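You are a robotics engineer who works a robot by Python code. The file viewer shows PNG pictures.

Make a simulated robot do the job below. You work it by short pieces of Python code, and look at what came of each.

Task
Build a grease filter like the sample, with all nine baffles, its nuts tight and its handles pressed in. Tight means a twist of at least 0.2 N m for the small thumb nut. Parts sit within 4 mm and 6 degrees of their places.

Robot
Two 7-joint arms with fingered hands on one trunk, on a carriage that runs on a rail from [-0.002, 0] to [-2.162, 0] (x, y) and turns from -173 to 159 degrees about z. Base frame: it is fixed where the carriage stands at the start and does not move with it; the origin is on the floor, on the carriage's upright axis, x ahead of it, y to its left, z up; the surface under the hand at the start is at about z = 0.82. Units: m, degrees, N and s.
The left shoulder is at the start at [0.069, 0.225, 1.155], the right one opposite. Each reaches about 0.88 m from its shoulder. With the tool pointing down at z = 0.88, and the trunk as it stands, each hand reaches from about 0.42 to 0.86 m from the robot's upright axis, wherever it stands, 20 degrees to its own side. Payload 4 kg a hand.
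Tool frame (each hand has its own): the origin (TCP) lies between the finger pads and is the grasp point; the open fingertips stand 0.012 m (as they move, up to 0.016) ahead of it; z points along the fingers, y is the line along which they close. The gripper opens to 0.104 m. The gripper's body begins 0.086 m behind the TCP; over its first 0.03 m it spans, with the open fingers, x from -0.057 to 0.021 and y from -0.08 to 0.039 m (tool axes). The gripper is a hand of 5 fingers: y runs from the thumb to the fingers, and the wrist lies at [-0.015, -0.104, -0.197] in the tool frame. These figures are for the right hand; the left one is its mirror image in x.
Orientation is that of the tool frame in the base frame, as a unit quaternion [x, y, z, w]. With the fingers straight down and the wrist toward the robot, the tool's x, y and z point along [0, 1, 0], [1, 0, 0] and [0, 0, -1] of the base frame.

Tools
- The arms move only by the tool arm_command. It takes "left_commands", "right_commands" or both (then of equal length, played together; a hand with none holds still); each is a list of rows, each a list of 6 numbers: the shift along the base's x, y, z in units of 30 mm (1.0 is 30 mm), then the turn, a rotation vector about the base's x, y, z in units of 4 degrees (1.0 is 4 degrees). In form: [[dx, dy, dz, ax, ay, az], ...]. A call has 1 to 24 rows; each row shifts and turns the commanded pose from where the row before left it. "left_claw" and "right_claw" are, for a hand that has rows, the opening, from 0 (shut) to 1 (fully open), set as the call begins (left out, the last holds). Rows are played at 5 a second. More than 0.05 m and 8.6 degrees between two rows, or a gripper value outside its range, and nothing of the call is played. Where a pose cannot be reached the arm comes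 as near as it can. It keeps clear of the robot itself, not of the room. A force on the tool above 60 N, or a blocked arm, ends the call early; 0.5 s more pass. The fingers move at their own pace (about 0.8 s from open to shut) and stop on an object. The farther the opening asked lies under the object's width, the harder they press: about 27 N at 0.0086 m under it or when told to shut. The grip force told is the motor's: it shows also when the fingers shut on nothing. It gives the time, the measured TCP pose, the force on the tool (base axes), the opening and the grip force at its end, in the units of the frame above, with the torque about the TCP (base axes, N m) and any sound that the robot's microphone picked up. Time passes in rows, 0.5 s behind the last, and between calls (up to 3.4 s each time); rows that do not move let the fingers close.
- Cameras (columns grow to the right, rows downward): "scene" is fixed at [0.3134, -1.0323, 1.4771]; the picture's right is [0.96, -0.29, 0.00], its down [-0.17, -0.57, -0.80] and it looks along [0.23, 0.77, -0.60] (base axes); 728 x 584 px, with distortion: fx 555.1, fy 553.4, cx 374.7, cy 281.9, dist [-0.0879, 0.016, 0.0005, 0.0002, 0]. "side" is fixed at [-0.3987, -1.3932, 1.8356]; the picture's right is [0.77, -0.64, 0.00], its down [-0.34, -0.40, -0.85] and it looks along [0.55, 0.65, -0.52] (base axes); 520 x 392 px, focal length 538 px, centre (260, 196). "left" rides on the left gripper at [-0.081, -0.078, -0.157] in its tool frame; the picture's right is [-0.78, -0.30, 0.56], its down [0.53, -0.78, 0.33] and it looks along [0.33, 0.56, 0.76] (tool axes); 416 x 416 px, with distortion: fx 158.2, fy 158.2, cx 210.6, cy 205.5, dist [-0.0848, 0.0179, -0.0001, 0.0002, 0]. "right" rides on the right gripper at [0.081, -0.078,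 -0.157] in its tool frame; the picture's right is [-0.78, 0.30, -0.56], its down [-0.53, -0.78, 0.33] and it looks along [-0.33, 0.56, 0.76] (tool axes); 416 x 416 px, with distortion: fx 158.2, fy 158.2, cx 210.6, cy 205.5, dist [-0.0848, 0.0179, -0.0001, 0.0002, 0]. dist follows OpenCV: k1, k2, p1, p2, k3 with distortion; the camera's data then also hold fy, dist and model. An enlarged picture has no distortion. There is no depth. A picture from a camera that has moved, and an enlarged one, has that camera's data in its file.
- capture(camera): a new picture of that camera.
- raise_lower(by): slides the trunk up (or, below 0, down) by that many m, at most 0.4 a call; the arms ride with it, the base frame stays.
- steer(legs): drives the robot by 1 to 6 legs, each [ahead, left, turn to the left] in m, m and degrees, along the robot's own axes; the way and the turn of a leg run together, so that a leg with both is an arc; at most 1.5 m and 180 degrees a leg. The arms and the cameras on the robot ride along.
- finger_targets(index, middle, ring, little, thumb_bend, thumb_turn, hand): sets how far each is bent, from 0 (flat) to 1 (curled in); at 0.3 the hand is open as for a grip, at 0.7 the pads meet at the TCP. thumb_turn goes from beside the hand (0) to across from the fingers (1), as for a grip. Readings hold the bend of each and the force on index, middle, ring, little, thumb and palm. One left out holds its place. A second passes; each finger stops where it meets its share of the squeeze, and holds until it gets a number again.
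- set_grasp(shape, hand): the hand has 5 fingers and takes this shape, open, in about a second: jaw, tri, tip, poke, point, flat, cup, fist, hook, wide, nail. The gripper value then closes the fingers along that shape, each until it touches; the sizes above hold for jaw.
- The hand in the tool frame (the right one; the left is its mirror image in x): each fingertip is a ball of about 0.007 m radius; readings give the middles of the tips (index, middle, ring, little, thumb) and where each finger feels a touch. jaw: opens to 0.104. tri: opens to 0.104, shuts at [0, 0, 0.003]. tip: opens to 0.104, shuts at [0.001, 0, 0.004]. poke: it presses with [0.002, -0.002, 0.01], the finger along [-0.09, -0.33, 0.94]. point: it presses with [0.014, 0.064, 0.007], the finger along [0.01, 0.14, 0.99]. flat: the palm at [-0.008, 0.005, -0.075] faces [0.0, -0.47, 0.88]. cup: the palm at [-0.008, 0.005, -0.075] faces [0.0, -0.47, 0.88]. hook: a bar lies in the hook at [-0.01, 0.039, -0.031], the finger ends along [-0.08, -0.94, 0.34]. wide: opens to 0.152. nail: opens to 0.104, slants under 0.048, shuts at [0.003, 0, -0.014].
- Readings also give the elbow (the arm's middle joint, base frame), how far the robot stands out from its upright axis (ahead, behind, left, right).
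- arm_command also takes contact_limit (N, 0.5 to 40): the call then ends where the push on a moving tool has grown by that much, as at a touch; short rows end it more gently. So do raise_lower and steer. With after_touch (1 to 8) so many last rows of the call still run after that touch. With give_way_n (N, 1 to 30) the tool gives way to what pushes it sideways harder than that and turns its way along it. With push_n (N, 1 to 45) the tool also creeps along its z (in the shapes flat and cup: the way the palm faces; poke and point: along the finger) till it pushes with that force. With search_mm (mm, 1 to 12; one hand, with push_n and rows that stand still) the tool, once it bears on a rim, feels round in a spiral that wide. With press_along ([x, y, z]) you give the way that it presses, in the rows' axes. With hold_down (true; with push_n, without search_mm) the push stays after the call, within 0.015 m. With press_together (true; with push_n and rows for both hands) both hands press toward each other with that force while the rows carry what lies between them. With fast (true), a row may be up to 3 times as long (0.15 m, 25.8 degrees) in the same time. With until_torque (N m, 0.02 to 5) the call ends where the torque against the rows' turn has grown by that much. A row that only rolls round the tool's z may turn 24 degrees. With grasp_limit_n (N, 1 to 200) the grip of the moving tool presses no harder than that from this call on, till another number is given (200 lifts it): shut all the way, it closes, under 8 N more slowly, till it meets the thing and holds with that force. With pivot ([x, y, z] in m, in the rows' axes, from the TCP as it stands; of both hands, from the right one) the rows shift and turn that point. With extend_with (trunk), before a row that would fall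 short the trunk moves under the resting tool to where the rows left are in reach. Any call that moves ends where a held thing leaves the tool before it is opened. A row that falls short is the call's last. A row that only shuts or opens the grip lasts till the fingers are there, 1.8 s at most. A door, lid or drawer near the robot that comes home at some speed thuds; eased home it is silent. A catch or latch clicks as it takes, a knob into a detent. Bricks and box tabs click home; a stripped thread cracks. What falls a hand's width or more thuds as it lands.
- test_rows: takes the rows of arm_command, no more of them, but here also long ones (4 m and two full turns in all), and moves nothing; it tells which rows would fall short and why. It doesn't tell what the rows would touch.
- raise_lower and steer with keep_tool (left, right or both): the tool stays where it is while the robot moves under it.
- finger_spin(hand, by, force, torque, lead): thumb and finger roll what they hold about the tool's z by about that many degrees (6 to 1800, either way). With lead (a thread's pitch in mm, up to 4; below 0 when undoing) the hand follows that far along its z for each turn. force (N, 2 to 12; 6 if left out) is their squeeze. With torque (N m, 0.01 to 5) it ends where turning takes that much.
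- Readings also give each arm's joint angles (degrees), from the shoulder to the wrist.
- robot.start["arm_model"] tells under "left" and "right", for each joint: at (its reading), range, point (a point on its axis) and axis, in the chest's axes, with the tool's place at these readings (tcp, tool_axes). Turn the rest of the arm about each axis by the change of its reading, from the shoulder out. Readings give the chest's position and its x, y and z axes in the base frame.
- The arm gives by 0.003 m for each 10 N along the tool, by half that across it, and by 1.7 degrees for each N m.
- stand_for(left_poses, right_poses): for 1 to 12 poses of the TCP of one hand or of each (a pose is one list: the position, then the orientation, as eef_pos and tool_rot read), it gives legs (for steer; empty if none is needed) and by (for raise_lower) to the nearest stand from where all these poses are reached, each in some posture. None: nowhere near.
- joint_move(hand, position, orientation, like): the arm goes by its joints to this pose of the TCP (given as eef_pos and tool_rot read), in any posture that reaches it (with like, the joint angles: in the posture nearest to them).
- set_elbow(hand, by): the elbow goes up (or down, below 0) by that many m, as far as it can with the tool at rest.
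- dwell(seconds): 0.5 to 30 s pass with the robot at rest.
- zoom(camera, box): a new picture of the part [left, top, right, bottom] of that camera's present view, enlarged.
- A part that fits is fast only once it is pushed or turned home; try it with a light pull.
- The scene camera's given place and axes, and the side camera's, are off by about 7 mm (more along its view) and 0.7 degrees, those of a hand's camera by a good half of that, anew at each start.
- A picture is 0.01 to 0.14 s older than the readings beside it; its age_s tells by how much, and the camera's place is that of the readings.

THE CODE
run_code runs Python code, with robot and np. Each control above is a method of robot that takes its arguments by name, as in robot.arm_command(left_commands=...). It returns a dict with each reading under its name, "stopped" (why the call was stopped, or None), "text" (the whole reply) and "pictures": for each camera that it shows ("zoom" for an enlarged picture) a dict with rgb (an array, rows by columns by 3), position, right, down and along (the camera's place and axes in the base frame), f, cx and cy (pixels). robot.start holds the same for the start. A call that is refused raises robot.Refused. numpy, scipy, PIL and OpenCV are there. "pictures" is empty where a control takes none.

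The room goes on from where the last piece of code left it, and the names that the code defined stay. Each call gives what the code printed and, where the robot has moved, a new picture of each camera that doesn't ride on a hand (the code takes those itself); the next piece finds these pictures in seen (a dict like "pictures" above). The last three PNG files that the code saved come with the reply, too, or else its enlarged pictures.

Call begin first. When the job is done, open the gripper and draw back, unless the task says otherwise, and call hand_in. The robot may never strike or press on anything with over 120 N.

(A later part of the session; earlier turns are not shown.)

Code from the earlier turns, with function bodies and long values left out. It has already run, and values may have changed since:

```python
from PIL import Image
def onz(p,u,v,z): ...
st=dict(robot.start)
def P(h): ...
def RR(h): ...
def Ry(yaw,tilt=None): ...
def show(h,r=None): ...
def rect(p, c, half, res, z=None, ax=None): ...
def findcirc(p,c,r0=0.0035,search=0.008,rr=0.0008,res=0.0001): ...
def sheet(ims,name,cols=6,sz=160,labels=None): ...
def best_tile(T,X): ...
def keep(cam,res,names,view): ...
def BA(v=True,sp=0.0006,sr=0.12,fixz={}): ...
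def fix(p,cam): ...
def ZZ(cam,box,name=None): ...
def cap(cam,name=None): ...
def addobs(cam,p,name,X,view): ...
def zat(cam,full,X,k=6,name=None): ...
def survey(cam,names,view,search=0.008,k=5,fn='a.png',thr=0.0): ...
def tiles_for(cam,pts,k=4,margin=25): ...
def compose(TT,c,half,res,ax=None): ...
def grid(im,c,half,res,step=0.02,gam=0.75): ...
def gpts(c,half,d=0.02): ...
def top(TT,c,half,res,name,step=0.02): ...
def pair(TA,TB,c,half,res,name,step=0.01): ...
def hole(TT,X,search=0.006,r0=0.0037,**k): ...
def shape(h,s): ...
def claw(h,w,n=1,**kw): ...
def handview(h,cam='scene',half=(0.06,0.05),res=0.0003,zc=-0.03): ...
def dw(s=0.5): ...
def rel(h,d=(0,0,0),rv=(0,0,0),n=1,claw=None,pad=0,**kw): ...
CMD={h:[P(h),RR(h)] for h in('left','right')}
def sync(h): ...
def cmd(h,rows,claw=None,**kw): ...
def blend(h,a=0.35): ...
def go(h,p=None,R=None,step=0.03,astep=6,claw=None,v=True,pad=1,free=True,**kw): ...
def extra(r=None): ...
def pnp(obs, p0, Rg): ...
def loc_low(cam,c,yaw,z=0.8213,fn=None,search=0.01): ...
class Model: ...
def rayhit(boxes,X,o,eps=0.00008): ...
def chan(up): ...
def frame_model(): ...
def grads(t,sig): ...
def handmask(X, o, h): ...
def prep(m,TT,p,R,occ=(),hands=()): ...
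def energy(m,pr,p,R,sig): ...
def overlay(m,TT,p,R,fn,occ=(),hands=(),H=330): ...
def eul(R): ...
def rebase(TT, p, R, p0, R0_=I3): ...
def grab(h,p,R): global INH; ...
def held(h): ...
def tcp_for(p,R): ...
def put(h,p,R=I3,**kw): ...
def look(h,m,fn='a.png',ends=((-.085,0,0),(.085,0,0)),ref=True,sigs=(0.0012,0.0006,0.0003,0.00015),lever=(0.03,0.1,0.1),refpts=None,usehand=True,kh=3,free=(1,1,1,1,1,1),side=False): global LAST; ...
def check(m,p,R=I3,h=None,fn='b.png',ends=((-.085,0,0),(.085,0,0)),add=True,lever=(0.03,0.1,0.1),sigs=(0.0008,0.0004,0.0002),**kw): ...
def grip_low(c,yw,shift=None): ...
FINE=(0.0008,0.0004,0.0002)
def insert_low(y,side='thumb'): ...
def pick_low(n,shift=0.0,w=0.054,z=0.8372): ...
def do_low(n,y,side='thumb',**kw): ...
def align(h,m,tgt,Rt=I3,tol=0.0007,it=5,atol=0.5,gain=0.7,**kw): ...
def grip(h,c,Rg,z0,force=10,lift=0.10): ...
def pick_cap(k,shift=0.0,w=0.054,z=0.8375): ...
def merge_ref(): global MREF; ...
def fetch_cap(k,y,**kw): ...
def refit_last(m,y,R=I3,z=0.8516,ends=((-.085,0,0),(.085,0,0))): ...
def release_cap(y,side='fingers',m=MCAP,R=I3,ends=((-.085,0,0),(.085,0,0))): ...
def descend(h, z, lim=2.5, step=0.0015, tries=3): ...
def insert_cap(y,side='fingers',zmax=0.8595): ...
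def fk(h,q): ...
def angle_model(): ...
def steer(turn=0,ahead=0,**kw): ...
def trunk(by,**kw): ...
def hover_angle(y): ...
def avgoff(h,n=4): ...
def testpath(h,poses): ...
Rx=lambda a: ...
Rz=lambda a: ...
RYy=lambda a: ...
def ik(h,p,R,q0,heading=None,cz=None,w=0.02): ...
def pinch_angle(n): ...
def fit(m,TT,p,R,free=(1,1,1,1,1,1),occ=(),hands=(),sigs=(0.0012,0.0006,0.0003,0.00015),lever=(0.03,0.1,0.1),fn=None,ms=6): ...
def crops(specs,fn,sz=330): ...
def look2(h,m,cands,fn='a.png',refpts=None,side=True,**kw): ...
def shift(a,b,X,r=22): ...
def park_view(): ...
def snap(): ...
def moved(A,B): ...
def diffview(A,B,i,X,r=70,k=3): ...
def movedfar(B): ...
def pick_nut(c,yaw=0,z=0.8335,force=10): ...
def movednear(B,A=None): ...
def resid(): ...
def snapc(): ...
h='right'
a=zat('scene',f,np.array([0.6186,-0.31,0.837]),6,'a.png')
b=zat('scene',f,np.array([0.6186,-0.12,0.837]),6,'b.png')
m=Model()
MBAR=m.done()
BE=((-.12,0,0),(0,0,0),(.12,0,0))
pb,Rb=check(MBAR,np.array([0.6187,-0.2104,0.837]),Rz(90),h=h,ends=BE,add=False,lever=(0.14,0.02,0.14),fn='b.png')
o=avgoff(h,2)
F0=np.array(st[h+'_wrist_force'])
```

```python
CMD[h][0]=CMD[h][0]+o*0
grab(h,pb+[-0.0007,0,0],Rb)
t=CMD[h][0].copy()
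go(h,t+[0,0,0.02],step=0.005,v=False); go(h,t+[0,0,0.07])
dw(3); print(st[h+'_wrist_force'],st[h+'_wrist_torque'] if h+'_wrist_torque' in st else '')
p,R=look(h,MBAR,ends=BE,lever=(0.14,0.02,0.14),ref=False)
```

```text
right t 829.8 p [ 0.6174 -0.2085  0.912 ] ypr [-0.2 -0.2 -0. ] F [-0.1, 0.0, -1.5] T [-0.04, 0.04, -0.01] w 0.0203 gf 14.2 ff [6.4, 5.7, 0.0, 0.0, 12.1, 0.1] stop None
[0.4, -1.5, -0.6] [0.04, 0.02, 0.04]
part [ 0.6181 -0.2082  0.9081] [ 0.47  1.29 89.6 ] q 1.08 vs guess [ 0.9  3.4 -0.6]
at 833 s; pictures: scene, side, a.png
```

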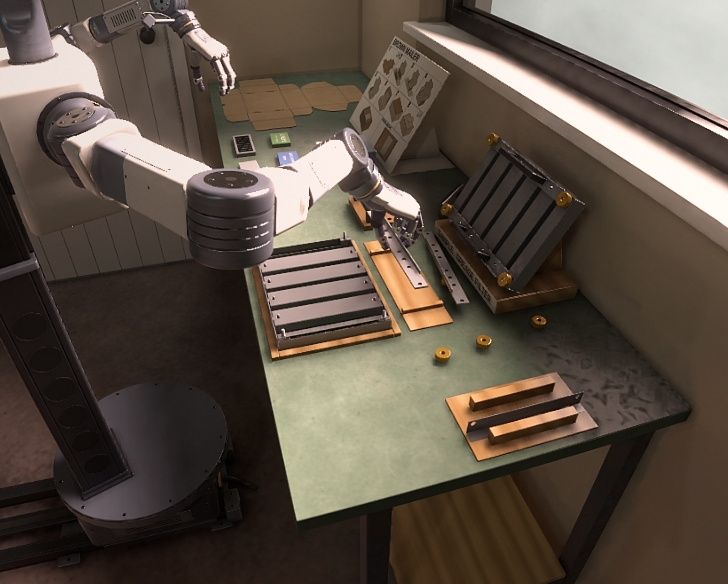

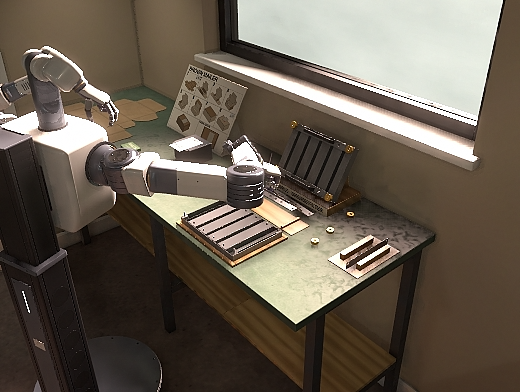

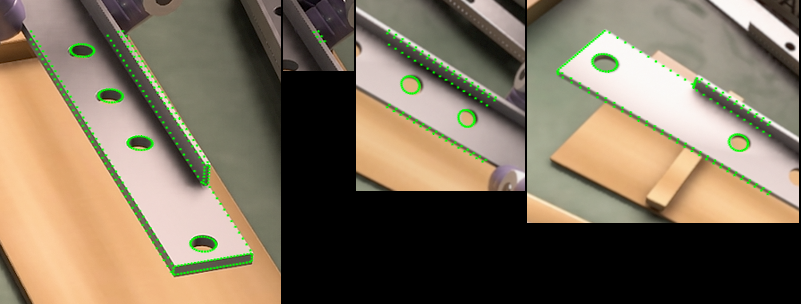

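```python
go(h,[0.615,-0.25,1.04],Ry(0),step=0.02,v=False)
go(h,[0.62,-0.45,1.04],Ry(0),step=0.025); extra()
go(h,[0.63,-0.55,1.04],Rx(-45)*Ry(0),astep=5); extra()
go(h,[0.64,-0.605,1.03],Rx(-90)*Ry(0),astep=5); extra()
print(held(h)[0],held(h)[1].as_matrix().round(3))
```

```text
right t 836.7 p [ 0.6208 -0.4497  1.0396] ypr [ 0.  0. -0.] F [-0.7, -0.5, -1.0] T [-0.02, -0.02, -0.02] w 0.0196 gf 14.2 ff [6.6, 5.7, 0.1, 0.1, 12.3, 0.1] stop None
[]
right t 839.1 p [ 0.6298 -0.5501  1.0392] ypr [  0.2   0.2 -45. ] F [0.6, -0.3, -0.2] T [0.01, -0.02, -0.04] w 0.0196 gf 13.7 ff [6.6, 5.6, 0.0, 0.0, 12.3, 0.0] stop None
[]
right t 841.6 p [ 0.6408 -0.6061  1.0288] ypr [  0.1  -0.2 -90.1] F [-0.6, -1.2, -0.5] T [0.01, 0.01, 0.01] w 0.0192 gf 13.8 ff [7.2, 4.8, 0.0, 0.0, 12.1, 0.1] stop None
[]
[ 0.6406 -0.6083  1.0288] [[ 0.005 -1.     0.009]
 [-0.023  0.009  1.   ]
 [-1.    -0.005 -0.023]]
at 842 s; pictures: scene, side
```

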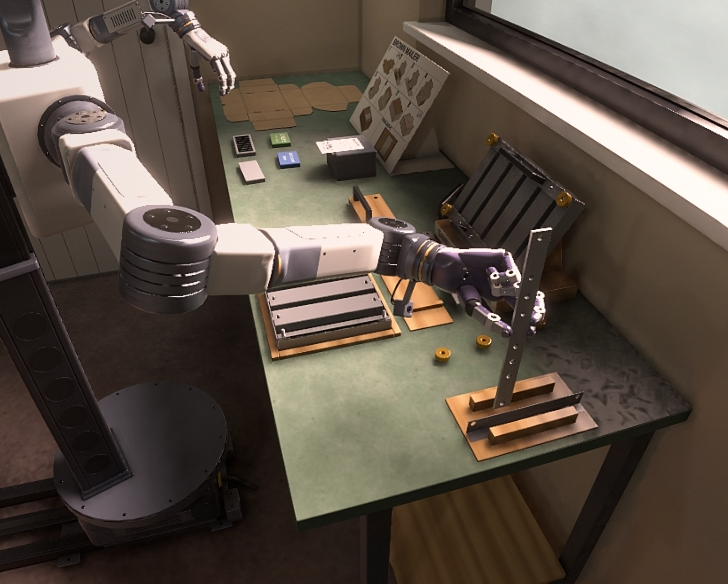

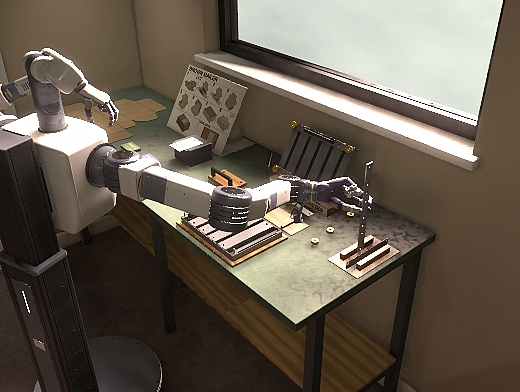

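```python
m=Model()
m.extr([(-.012,0),(.012,0),(.012,-.003),(-.012,-.003)],-.143,.143)
m.extr([(-.012,0.0001),(-.0105,0.0001),(-.0105,.007),(-.012,.007)],-.107,.107)
for x in(.135,.081,.054,.027):
    for s in(-1,1): m.circ((s*x,0,0),0.0037); m.circ((s*x,0,-0.003),0.0037)
m.box(np.array([-.143,-.012,-.003]),np.array([.143,.012,0])); m.box(np.array([-.107,-.012,0]),np.array([.107,-.0105,.007]))
MBAR2=m.done()
BL=(0.14,0.02,0.14)
p,R=look(h,MBAR2,ends=((-.13,0,0),(-.06,0,0),(.06,0,0),(.13,0,0)),lever=BL,ref=False,side=True)
print(R.as_matrix().round(3), 'foot',p+R.apply([.143,0,-.0015]))
print(st[h+'_elbow'] if h+'_elbow' in st else [k for k in st])
```

```text
part [ 0.6396 -0.6078  1.0289] [ 122.34   89.7  -149.15] q 0.87 vs guess [-1.   0.5  0.1]
[[-0.004 -1.     0.026]
 [-0.003  0.026  1.   ]
 [-1.     0.004 -0.003]] foot [ 0.6389 -0.6097  0.8859]
[0.2477, -0.5113, 1.1445]
at 842 s; pictures: a.png
```

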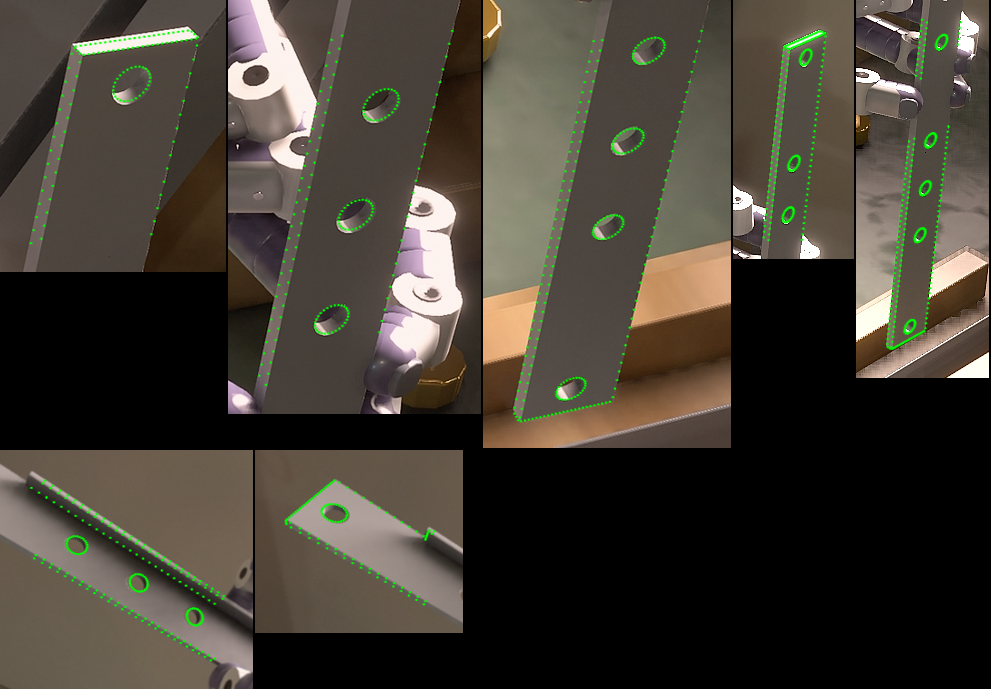

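```python
RV=Rx(-90)*Rz(90)
put(h,[0.640,-0.604,1.005],RV,step=0.01,free=False); dw()
BEV=((-.13,0,0),(-.06,0,0),(.06,0,0),(.13,0,0))
p,R=look(h,MBAR2,ends=BEV,lever=BL,ref=False,side=True,sigs=FINE); print('foot',p+R.apply([.143,0,-.0015]))
r=put(h,[0.640,-0.604,0.973],RV,step=0.004,free=False,contact_limit=3); dw()
p,R=look(h,MBAR2,ends=BEV,lever=BL,ref=False,side=True,sigs=FINE); print('foot',p+R.apply([.143,0,-.0015]))
zat('scene',cap('scene'),np.array([0.63,-0.60,0.85]),6,'b.png')
```

```text
right t 842.6 p [ 0.6408 -0.6029  1.0043] ypr [ -0.1  -1.4 -89.9] F [0.3, -0.4, -0.7] T [-0.01, -0.01, 0.0] w 0.0192 gf 13.8 ff [7.3, 4.8, 0.0, 0.0, 12.0, 0.1] stop None
part [ 0.6397 -0.6043  1.0041] [-44.34  89.91  45.25] q 0.86 vs guess [-0.3 -0.3 -0.9]
foot [ 0.6399 -0.6057  0.8611]
right t 845.1 p [ 0.64   -0.6012  0.9734] ypr [ -0.1  -1.8 -89.9] F [0.0, -0.8, -1.2] T [0.01, 0.0, 0.0] w 0.019 gf 14.1 ff [6.6, 5.0, 0.1, 0.1, 11.6, 0.1] stop None
part [ 0.64   -0.6036  0.9733] [-33.57  89.94  56.62] q 0.8 vs guess [-0.   0.4  0.3]
foot [ 0.6401 -0.605   0.8303]
at 846 s; pictures: scene, side, a.png, b.png
```

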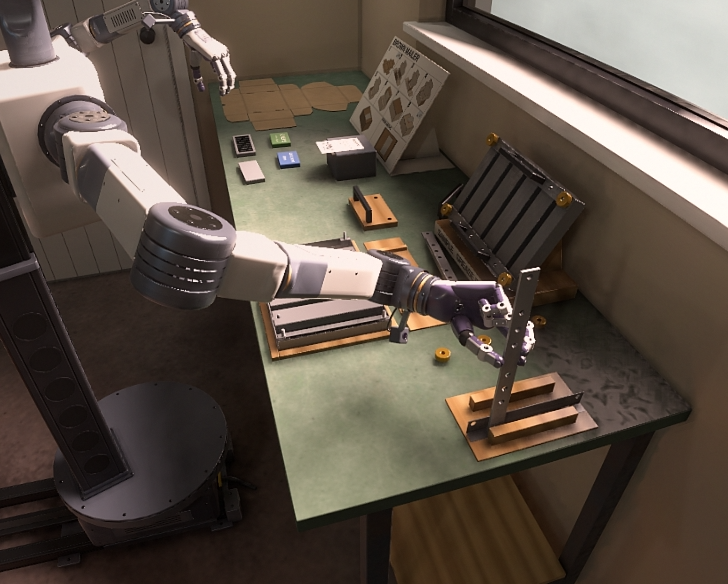

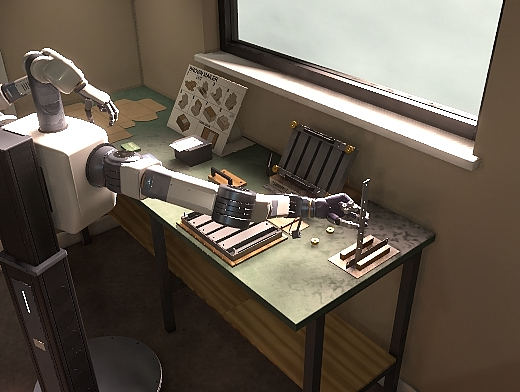

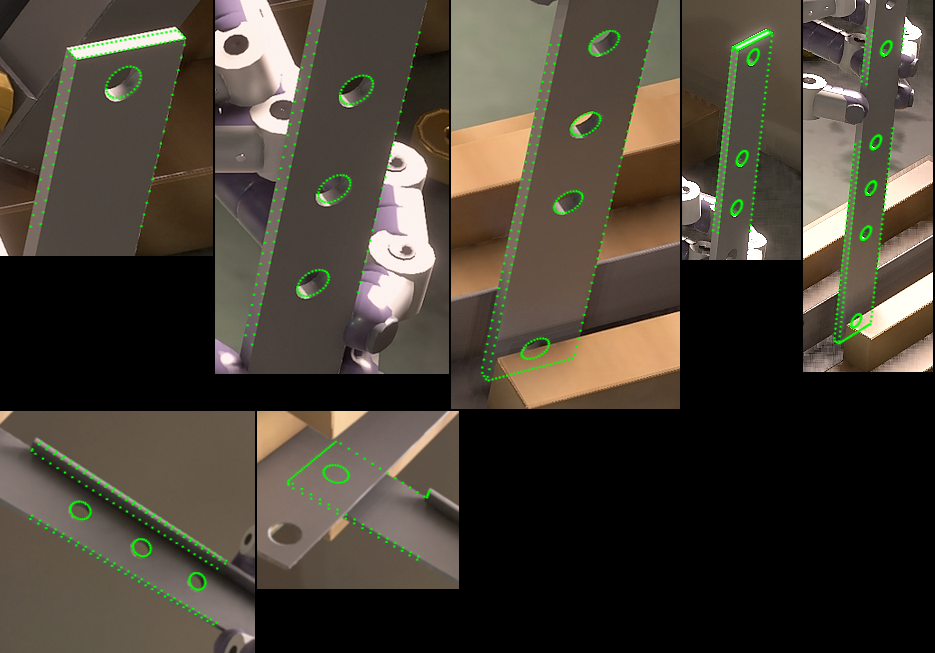

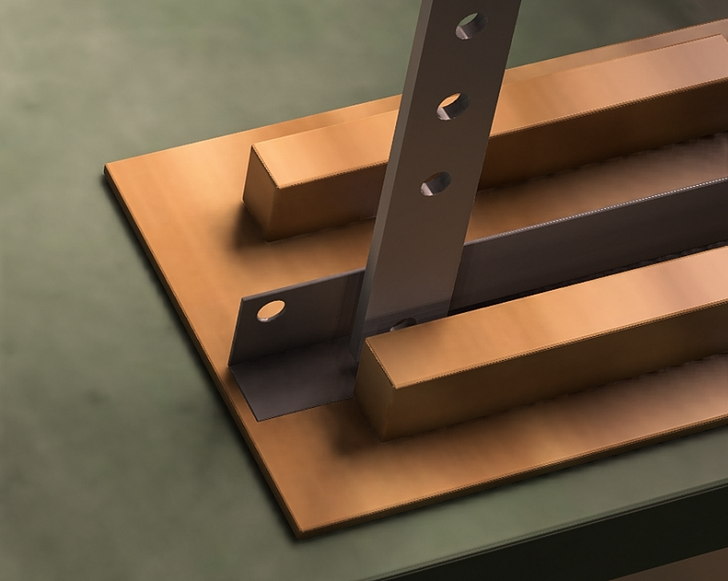

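```python
def barpose(th,foot=(0.640,-0.6085,0.8277)):
    Rr=Rx(-th)*RV; return np.array(foot)-Rr.apply([.143,0,0]),Rr
put(h,*barpose(0,(0.640,-0.6085,0.8300)),step=0.002,free=False,v=False)
put(h,*barpose(5),step=0.003,astep=1.5,free=False); dw()
claw(h,0.036,3); show(h); print(st[h+'_fingertips'])
dw(1); show(h)
def barview(fn='b.png'):
    crops([('scene',[0.635,-0.59,0.86],0.05),('scene',[0.635,-0.57,0.97],0.07),('side',[0.635,-0.57,0.93],0.12),(h,[0.64,-0.57,0.96],0.07)],fn,sz=300)
barview()
```

```text
right t 848.0 p [ 0.6407 -0.5943  0.9713] ypr [ -0.   -1.4 -95.2] F [0.1, 0.7, -0.8] T [0.02, -0.03, -0.04] w 0.019 gf 14.2 ff [6.6, 5.0, 0.0, 0.0, 11.6, 0.0] stop None
right t 850.2 p [ 0.6405 -0.5944  0.9714] ypr [ -0.   -1.4 -95.2] F [0.4, -0.1, -0.1] T [0.0, 0.02, 0.0] w 0.0361 gf 0.1 ff [0.1, 0.0, 0.1, 0.0, 0.0, 0.0] stop None
[[0.009, 0.0256, 0.0041], [-0.0089, 0.0245, 0.0035], [-0.0249, -0.0074, -0.056], [-0.036, -0.0083, -0.0621], [0.0005, -0.0267, 0.0028]]
right t 851.2 p [ 0.6406 -0.5944  0.9714] ypr [ -0.   -1.4 -95.2] F [0.5, 0.8, -1.4] T [0.03, 0.0, 0.02] w 0.0361 gf 0.2 ff [0.0, 0.0, 0.1, 0.0, 0.1, 0.0] stop None
at 851 s; pictures: scene, side, b.png
```

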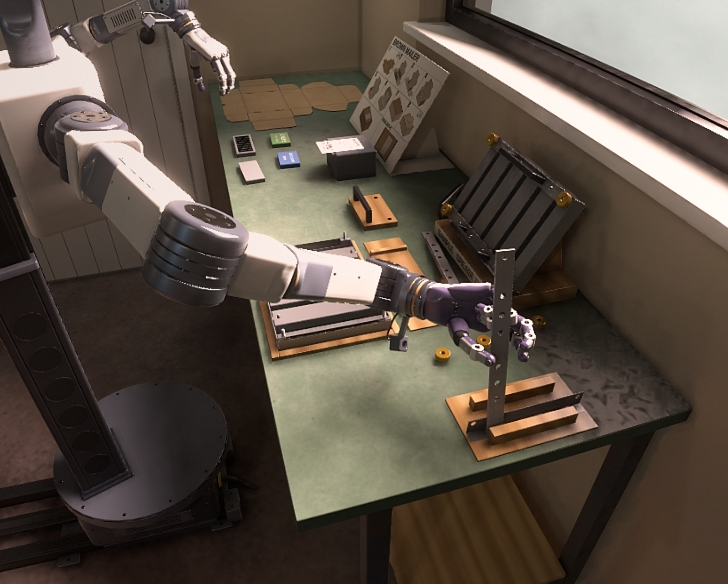

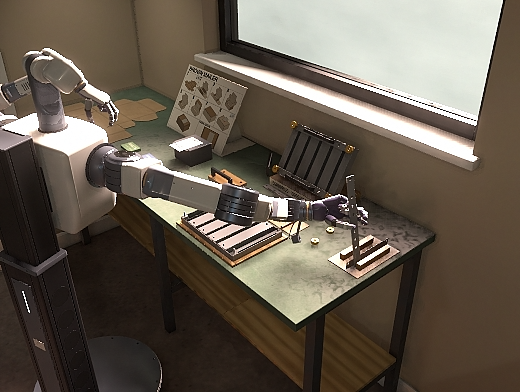

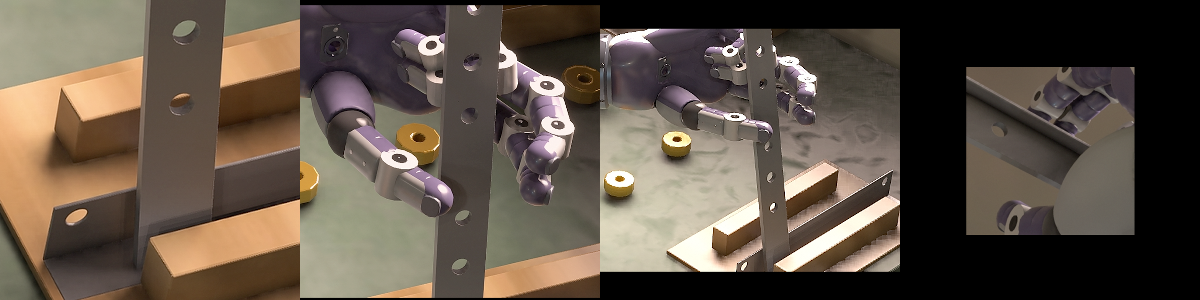

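```python
def barfit(th,lat=0,fn='a.png',foot=(0.640,-0.6090,0.8272),search=True):
    global BP
    p,R=barpose(th,foot)
    E=[p+R.apply(e) for e in ((-.13,0,0),(-.07,0,0),(.06,0,0),(.10,0,0))]
    TT=tiles_for('scene',E,k=4,margin=70)+tiles_for('side',E,k=4,margin=40)
    if search:
        pr=prep(MBAR2,TT,p,R,(),[h]); best=(-1e9,)
        for t in np.arange(th-7,th+7.1,0.5):
            for l in np.arange(lat-6,lat+6.1,0.5):
                Rr=Rx(-t)*RYy(l)*RV; pp=np.array(foot)-Rr.apply([.143,0,0]); e=energy(MBAR2,pr,pp,Rr,0.001)
                if e>best[0]: best=(e,t,l,pp,Rr)
        print('coarse',best[1:3]); p,R=best[3:]
    p,R,q=fit(MBAR2,TT,p,R,hands=[h],lever=BL,fn=fn)
    up=-R.apply([1,0,0]); n=R.apply([0,0,1]); w=R.apply([0,-1,0])
    print('bar lean',np.degrees(np.arctan2(up[1],up[2])).round(2),'lateral',np.degrees(np.arcsin(up[0])).round(2),'twist',np.degrees(np.arctan2(w[1],w[0])).round(1),'foot',p+R.apply([.143,0,0]),'mid',p,round(q,2))
    BP=(p,R); return p,R
barfit(13,-2)
```

```text
coarse (np.float64(13.5), np.float64(0.0))
bar lean 12.37 lateral 0.39 twist -9.6 foot [ 0.6391 -0.6056  0.826 ] mid [ 0.6401 -0.5749  0.9656] 0.95
at 851 s; pictures: a.png
```

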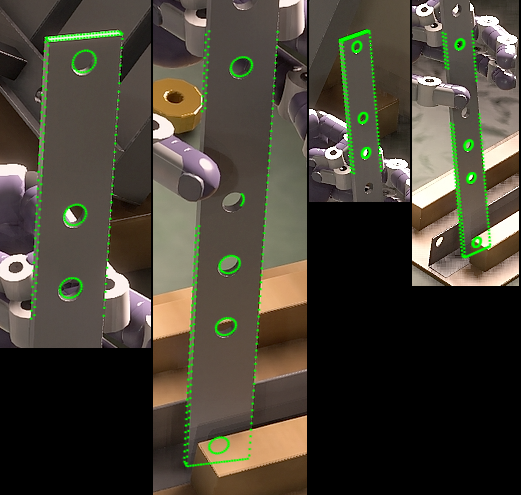

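```python
t=CMD[h][0].copy()
go(h,t+[0,0.030,-0.004],Rx(-90)*Ry(0),step=0.004,astep=1,free=False); dw()
barfit(20,0)
go(h,t+[0,0.054,-0.006],Rx(-90)*Ry(0),step=0.003,free=False); dw(2)
barfit(25,0); B=resid(); barview()
```

```text
right t 853.1 p [ 0.6394 -0.5643  0.9644] ypr [  0.1  -0.1 -90.4] F [-0.2, 0.0, -0.3] T [-0.02, 0.0, -0.03] w 0.0361 gf 0.1 ff [0.1, 0.0, 0.1, 0.0, 0.1, 0.0] stop None
coarse (np.float64(21.0), np.float64(0.0))
bar lean 20.74 lateral 0.44 twist -1.9 foot [ 0.6387 -0.6075  0.8255] mid [ 0.6398 -0.5568  0.9592] 0.94
right t 855.7 p [ 0.6391 -0.5391  0.9648] ypr [  0.    0.  -90.2] F [-0.5, 0.0, -0.9] T [0.04, 0.0, -0.02] w 0.0361 gf 0.0 ff [0.0, 0.1, 0.0, 0.0, 0.0, 0.0] stop None
coarse (np.float64(22.5), np.float64(-0.5))
bar lean 22.27 lateral -0.01 twist -1.1 foot [ 0.6387 -0.6077  0.8257] mid [ 0.6387 -0.5535  0.9581] 0.93
RESID near (array([-0.013, -0.051]), 0.996) far (array([-0.045, -0.025]), 0.998)
at 858 s; pictures: scene, side, a.png, b.png
```

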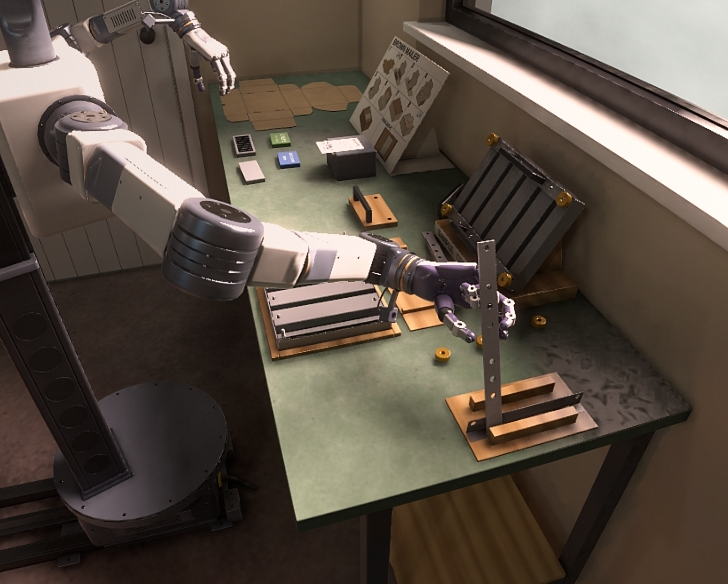

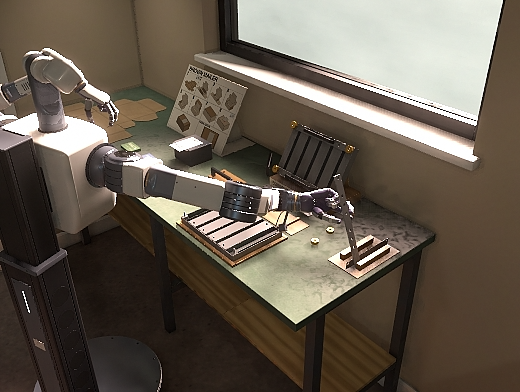

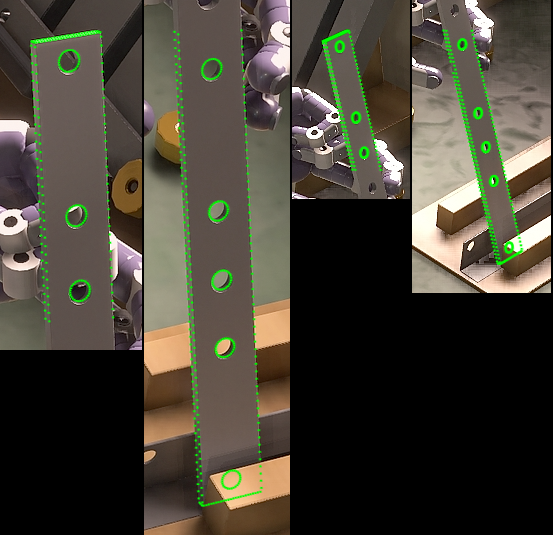

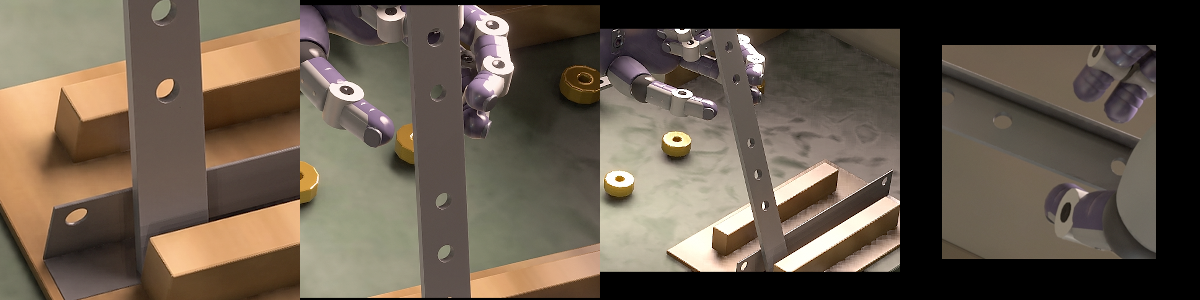

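```python
RH=Rx(-90)*Ry(0)
go(h,[0.640,-0.525,0.995],RH,step=0.008,v=False)
go(h,[0.640,-0.580,0.995],RH,step=0.004,free=False); dw(); barfit(14,0)
go(h,[0.640,-0.608,0.995],RH,step=0.003,free=False); dw(); barfit(7,0); barview()
```

```text
right t 862.4 p [ 0.6389 -0.5793  0.9945] ypr [ -0.1   0.1 -89.8] F [0.3, 0.2, 0.4] T [-0.01, -0.01, 0.05] w 0.0361 gf 0.1 ff [0.0, 0.1, 0.1, 0.1, 0.0, 0.0] stop None
coarse (np.float64(14.5), np.float64(-1.0))
bar lean 14.29 lateral -0.26 twist -0.8 foot [ 0.6384 -0.6079  0.8254] mid [ 0.6378 -0.5726  0.964 ] 0.91
right t 865.4 p [ 0.6383 -0.6083  0.9947] ypr [ -0.1   0.1 -89.8] F [-1.0, -0.6, -0.1] T [0.02, -0.02, 0.02] w 0.0361 gf 0.1 ff [0.0, 0.1, 0.1, 0.1, 0.0, 0.0] stop None
coarse (np.float64(6.0), np.float64(-1.0))
bar lean 6.35 lateral 0.21 twist -0.9 foot [ 0.6382 -0.6082  0.8248] mid [ 0.6387 -0.5924  0.9669] 0.86
at 866 s; pictures: scene, side, a.png, b.png
```

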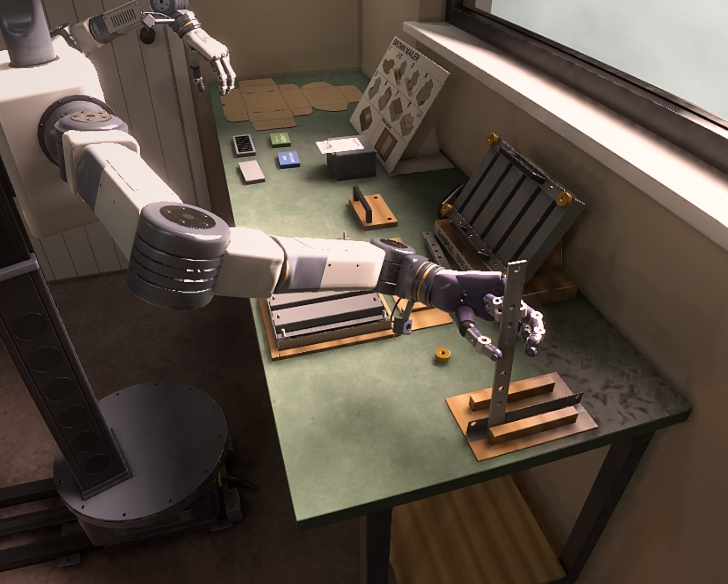

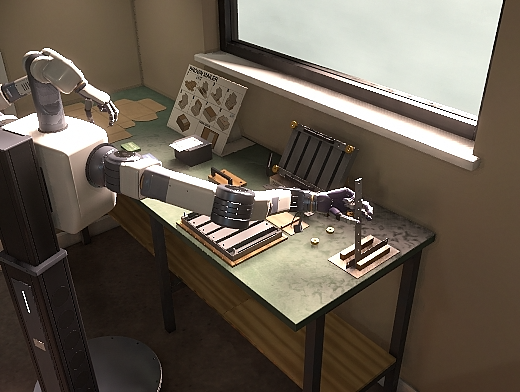

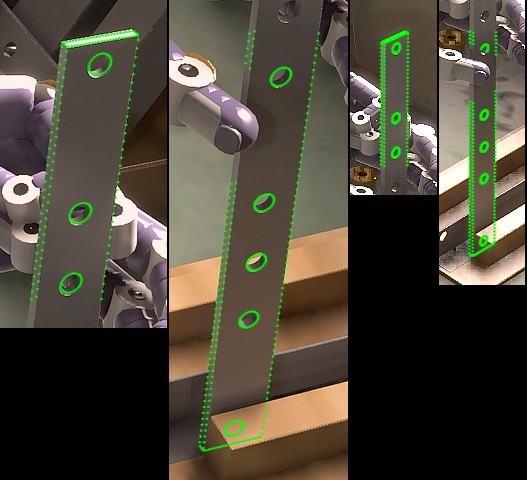

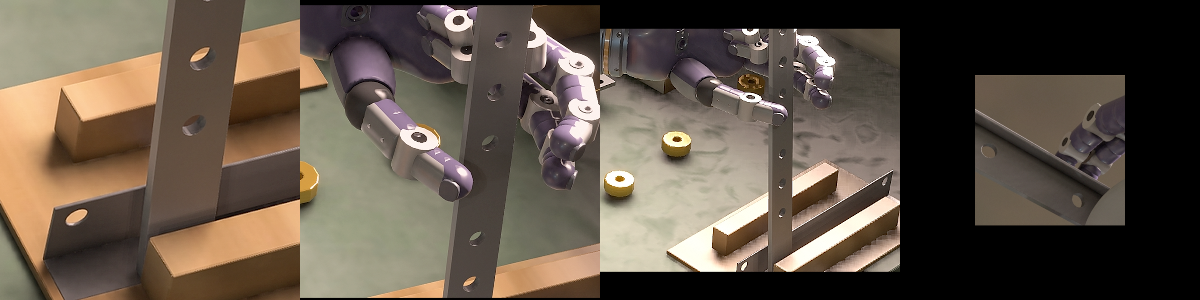

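```python
def tap(dy=0.085):
    r=cmd(h,[[0,dy/0.03,0,0,0,0],[0]*6,[0]*6],fast=True); show(h)
    for l in r['text'].split('\n'):
        if 'sound' in l.lower() or 'hear' in l.lower(): print(l)
    dw(1)
tap()
barfit(24,0); B=resid(); barview()
```

```text
right t 867.5 p [ 0.6381 -0.5245  0.9959] ypr [ -0.1   0.1 -89.8] F [-0.7, -1.3, 0.1] T [0.01, -0.03, 0.05] w 0.0361 gf 0.0 ff [0.0, 0.0, 0.0, 0.0, 0.0, 0.0] stop None
coarse (np.float64(22.5), np.float64(-0.5))
bar lean 22.23 lateral -0.06 twist -1.0 foot [ 0.6387 -0.6075  0.8256] mid [ 0.6385 -0.5534  0.958 ] 0.91
RESID near (array([-0.014, -0.063]), 0.993) far (array([-0.045, -0.039]), 0.997)
at 869 s; pictures: scene, side, a.png, b.png
```

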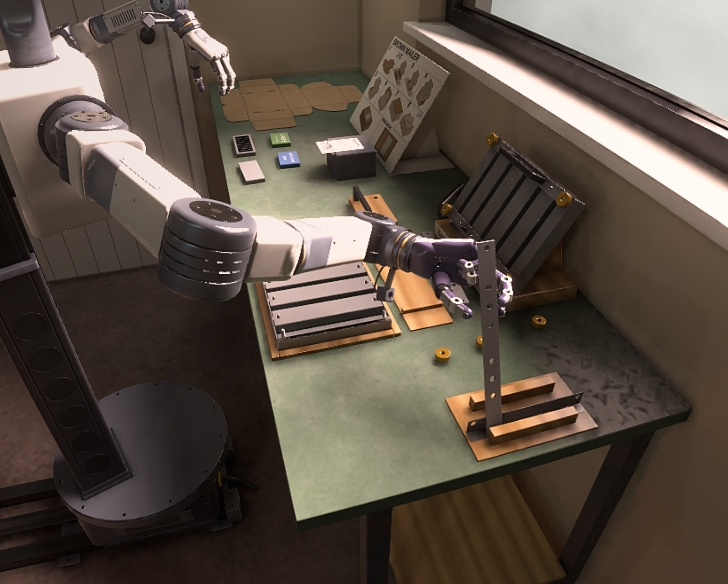

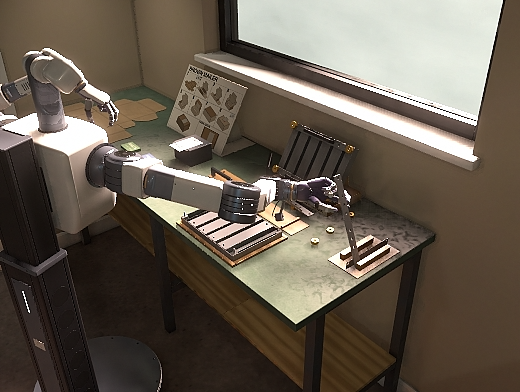

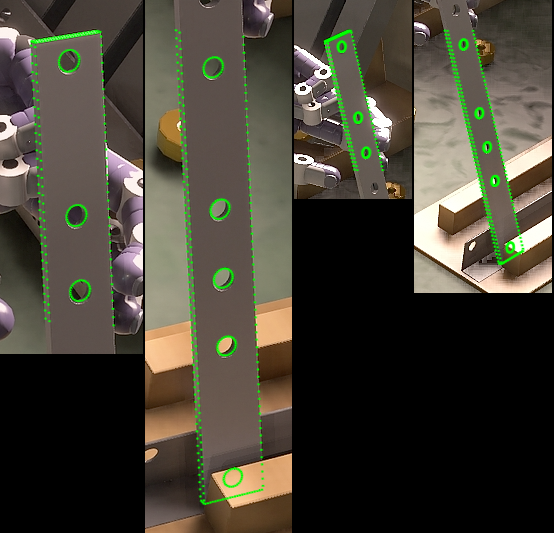

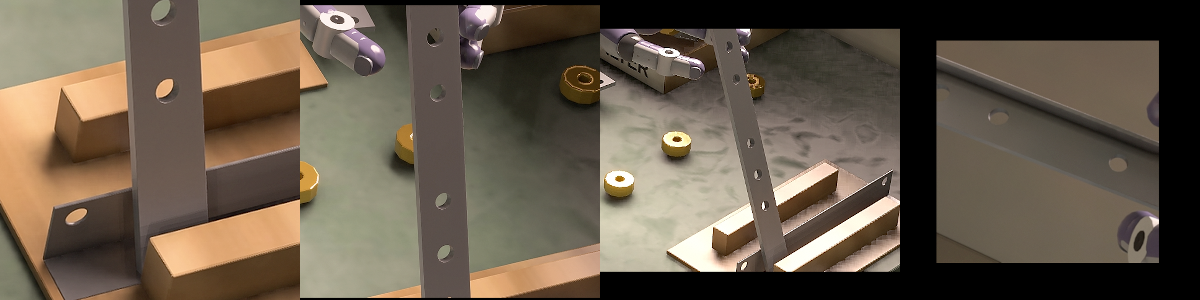

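```python
p,R=BP
Rg=Rx(-107)*Ry(0)
g=p+R.apply([-0.022,0,-0.0017])      # mid-thickness point 165 mm from the foot
tcp=g-Rg.apply([0.0008,-0.0007,0.0028])
print(tcp)
go(h,tcp-Rg.apply([0,0,0.02]),Rg,step=0.008,astep=3,claw=0.04/0.104,free=False); print(st[h+'_elbow'])
o=avgoff(h,2); print(o)
go(h,tcp-o,Rg,step=0.005,free=False); dw()
barfit(22.3,0,search=False)
print('tips',[ (P(h)+RR(h).apply(x)).round(4) for x in np.array(st[h+'_fingertips'])[[0,1,4]]])
p,R=BP; print('tips in bar frame',[R.inv().apply(P(h)+RR(h).apply(x)-p).round(4) for x in np.array(st[h+'_fingertips'])[[0,1,4]]])
barview()
```

```text
[ 0.6392 -0.5437  0.979 ]
right t 870.1 p [ 0.6391 -0.5249  0.9722] ypr [  -0.1    0.  -107. ] F [0.4, -0.3, -0.7] T [0.02, 0.01, 0.04] w 0.0394 gf 0.2 ff [0.0, 0.0, 0.1, 0.0, 0.0, 0.1] stop None
[0.3226, -0.4718, 1.122]
[[ 0.0001 -0.0006 -0.0002]
 [ 0.0001  0.0002 -0.0019]]
[ 0.0001 -0.0002 -0.0011]
right t 873.7 p [ 0.6377 -0.5434  0.9805] ypr [  -0.1    0.2 -106.8] F [-0.2, 0.1, -0.8] T [0.0, 0.0, -0.02] w 0.0394 gf 0.1 ff [0.0, 0.0, 0.0, 0.0, 0.0, 0.0] stop None
bar lean 22.15 lateral -0.1 twist -1.1 foot [ 0.6389 -0.6072  0.8256] mid [ 0.6386 -0.5533  0.9581] 0.93
tips [array([ 0.6645, -0.5499,  0.9728]), array([ 0.6648, -0.5446,  0.9905]), array([ 0.61  , -0.5454,  0.9805])]
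tips in bar frame [array([-0.0148, -0.026 , -0.0018]), array([-0.0332, -0.0263, -0.0036]), array([-0.0238,  0.0285, -0.0017])]
at 874 s; pictures: scene, side, a.png, b.png
```

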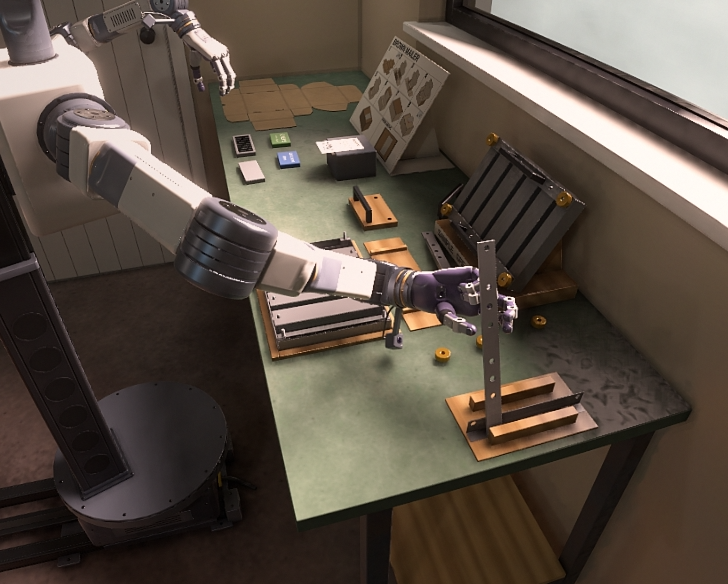

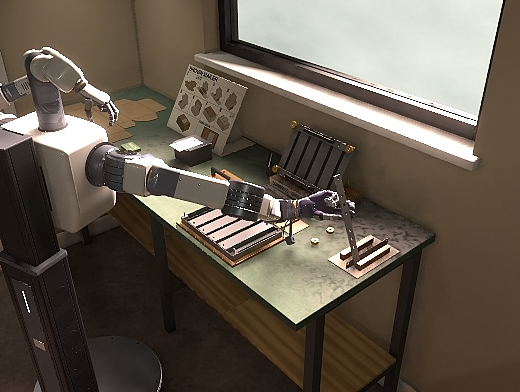

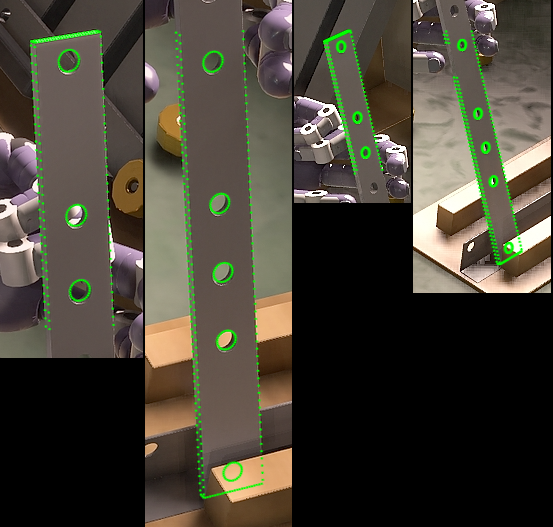

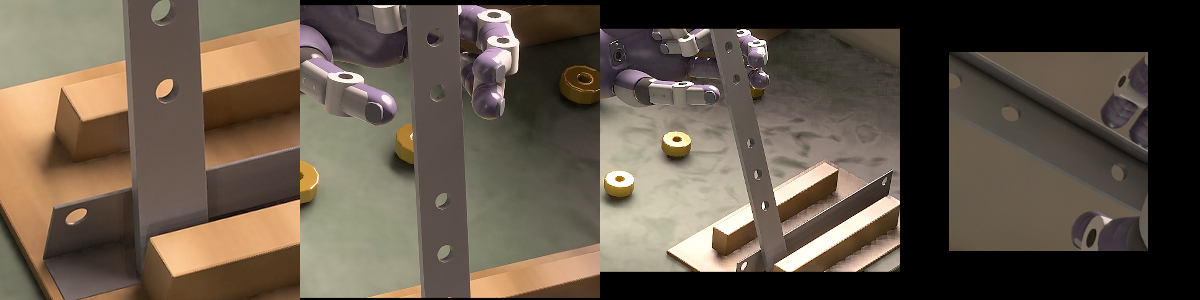

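```python
claw(h,0.0,4,grasp_limit_n=20); show(h); print(st[h+'_fingertips'])
p,R=barfit(22.3,0,search=False); grab(h,p,R)
def barpose2(th,foot): 
    Rr=Rx(-th)*RV; return np.array(foot)-Rr.apply([.143,0,0]),Rr
put(h,*barpose2(15,(0.638,-0.6062,0.8275)),step=0.004,astep=2,free=False,v=False)
put(h,*barpose2(0,(0.636,-0.6028,0.828)),step=0.006,astep=2.5,free=False); dw()
p,R=barfit(0,0,foot=(0.636,-0.6028,0.828),search=False); grab(h,p,R)
put(h,*barpose2(-12,(0.635,-0.6010,0.8285)),step=0.006,astep=2.5,free=False,v=False)
put(h,*barpose2(-24,(0.635,-0.5990,0.829)),step=0.006,astep=2.5,free=False); dw()
p,R=barfit(-24,0,foot=(0.635,-0.599,0.829),search=False); grab(h,p,R)
resid(); barview()
```

```text
right t 876.1 p [ 0.6375 -0.5438  0.9808] ypr [  -0.2    0.3 -106.9] F [-1.7, -1.8, 1.0] T [-0.3, 0.11, -0.02] w 0.0158 gf 19.5 ff [7.1, 1.5, 8.8, 0.0, 13.4, 0.1] stop None
[[0.0081, 0.012, 0.0019], [-0.0096, 0.0053, 0.0001], [-0.0254, -0.007, -0.0616], [-0.0365, -0.0066, -0.0667], [0.001, -0.0067, -0.0004]]
bar lean 27.89 lateral 1.57 twist -2.7 foot [ 0.6371 -0.6088  0.8267] mid [ 0.641  -0.5419  0.953 ] 0.99
right t 880.9 p [ 0.6343 -0.6183  0.995 ] ypr [ -1.   -2.3 -79.3] F [0.4, -1.3, -0.4] T [-0.19, -0.02, -0.02] w 0.0077 gf 19.8 ff [10.4, 4.4, 4.8, 0.0, 18.7, 0.0] stop None
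bar lean 0.6 lateral -2.7 twist -13.5 foot [ 0.6422 -0.6005  0.8264] mid [ 0.6355 -0.599   0.9693] 0.95
right t 885.3 p [ 0.6394 -0.683   0.9765] ypr [  4.5 -15.6 -54.2] F [-0.4, -2.4, 1.8] T [-0.33, -0.12, 0.3] w 0.0039 gf 19.9 ff [7.5, 1.3, 13.7, 0.0, 16.7, 0.0] stop None
bar lean -22.45 lateral 2.9 twist 1.1 foot [ 0.6289 -0.6014  0.8266] mid [ 0.6361 -0.656   0.9585] 0.54
RESID near (array([0.032, 0.216]), 0.992) far (array([0.031, 0.228]), 0.997)
at 886 s; pictures: scene, side, a.png, b.png
```

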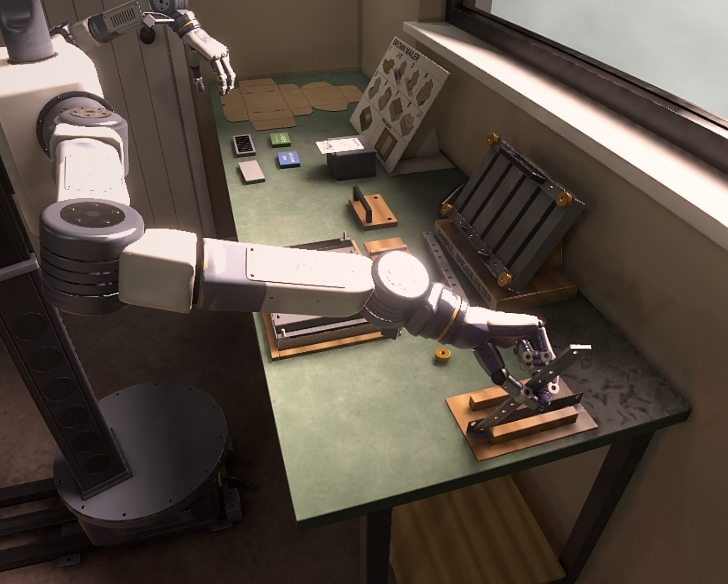

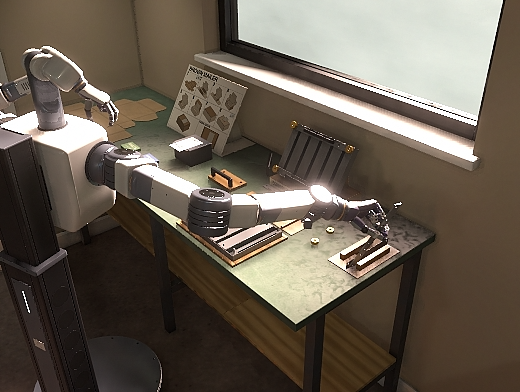

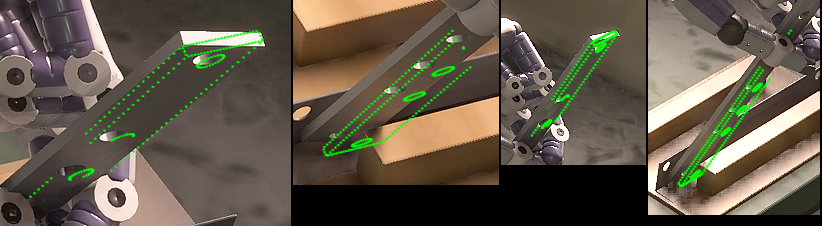

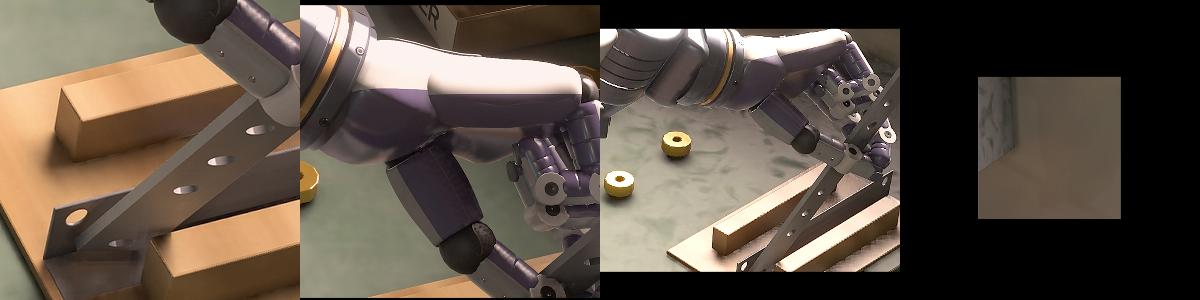

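```python
print(st[h+'_fingertips'])
f=cap('scene'); a=zat('scene',f,np.array([0.64,-0.66,0.96]),4,'a.png')
s=cap('side'); b=zat('side',s,np.array([0.64,-0.66,0.96]),3.5,'b.png')
c=cap(h,'c.png')
```

```text
[[0.0081, 0.0052, 0.002], [-0.0101, -0.0021, -0.0016], [-0.0251, -0.003, -0.0657], [-0.0376, -0.0054, -0.071], [-0.0011, -0.0055, 0.0018]]
at 886 s; pictures: a.png, b.png, c.png
```

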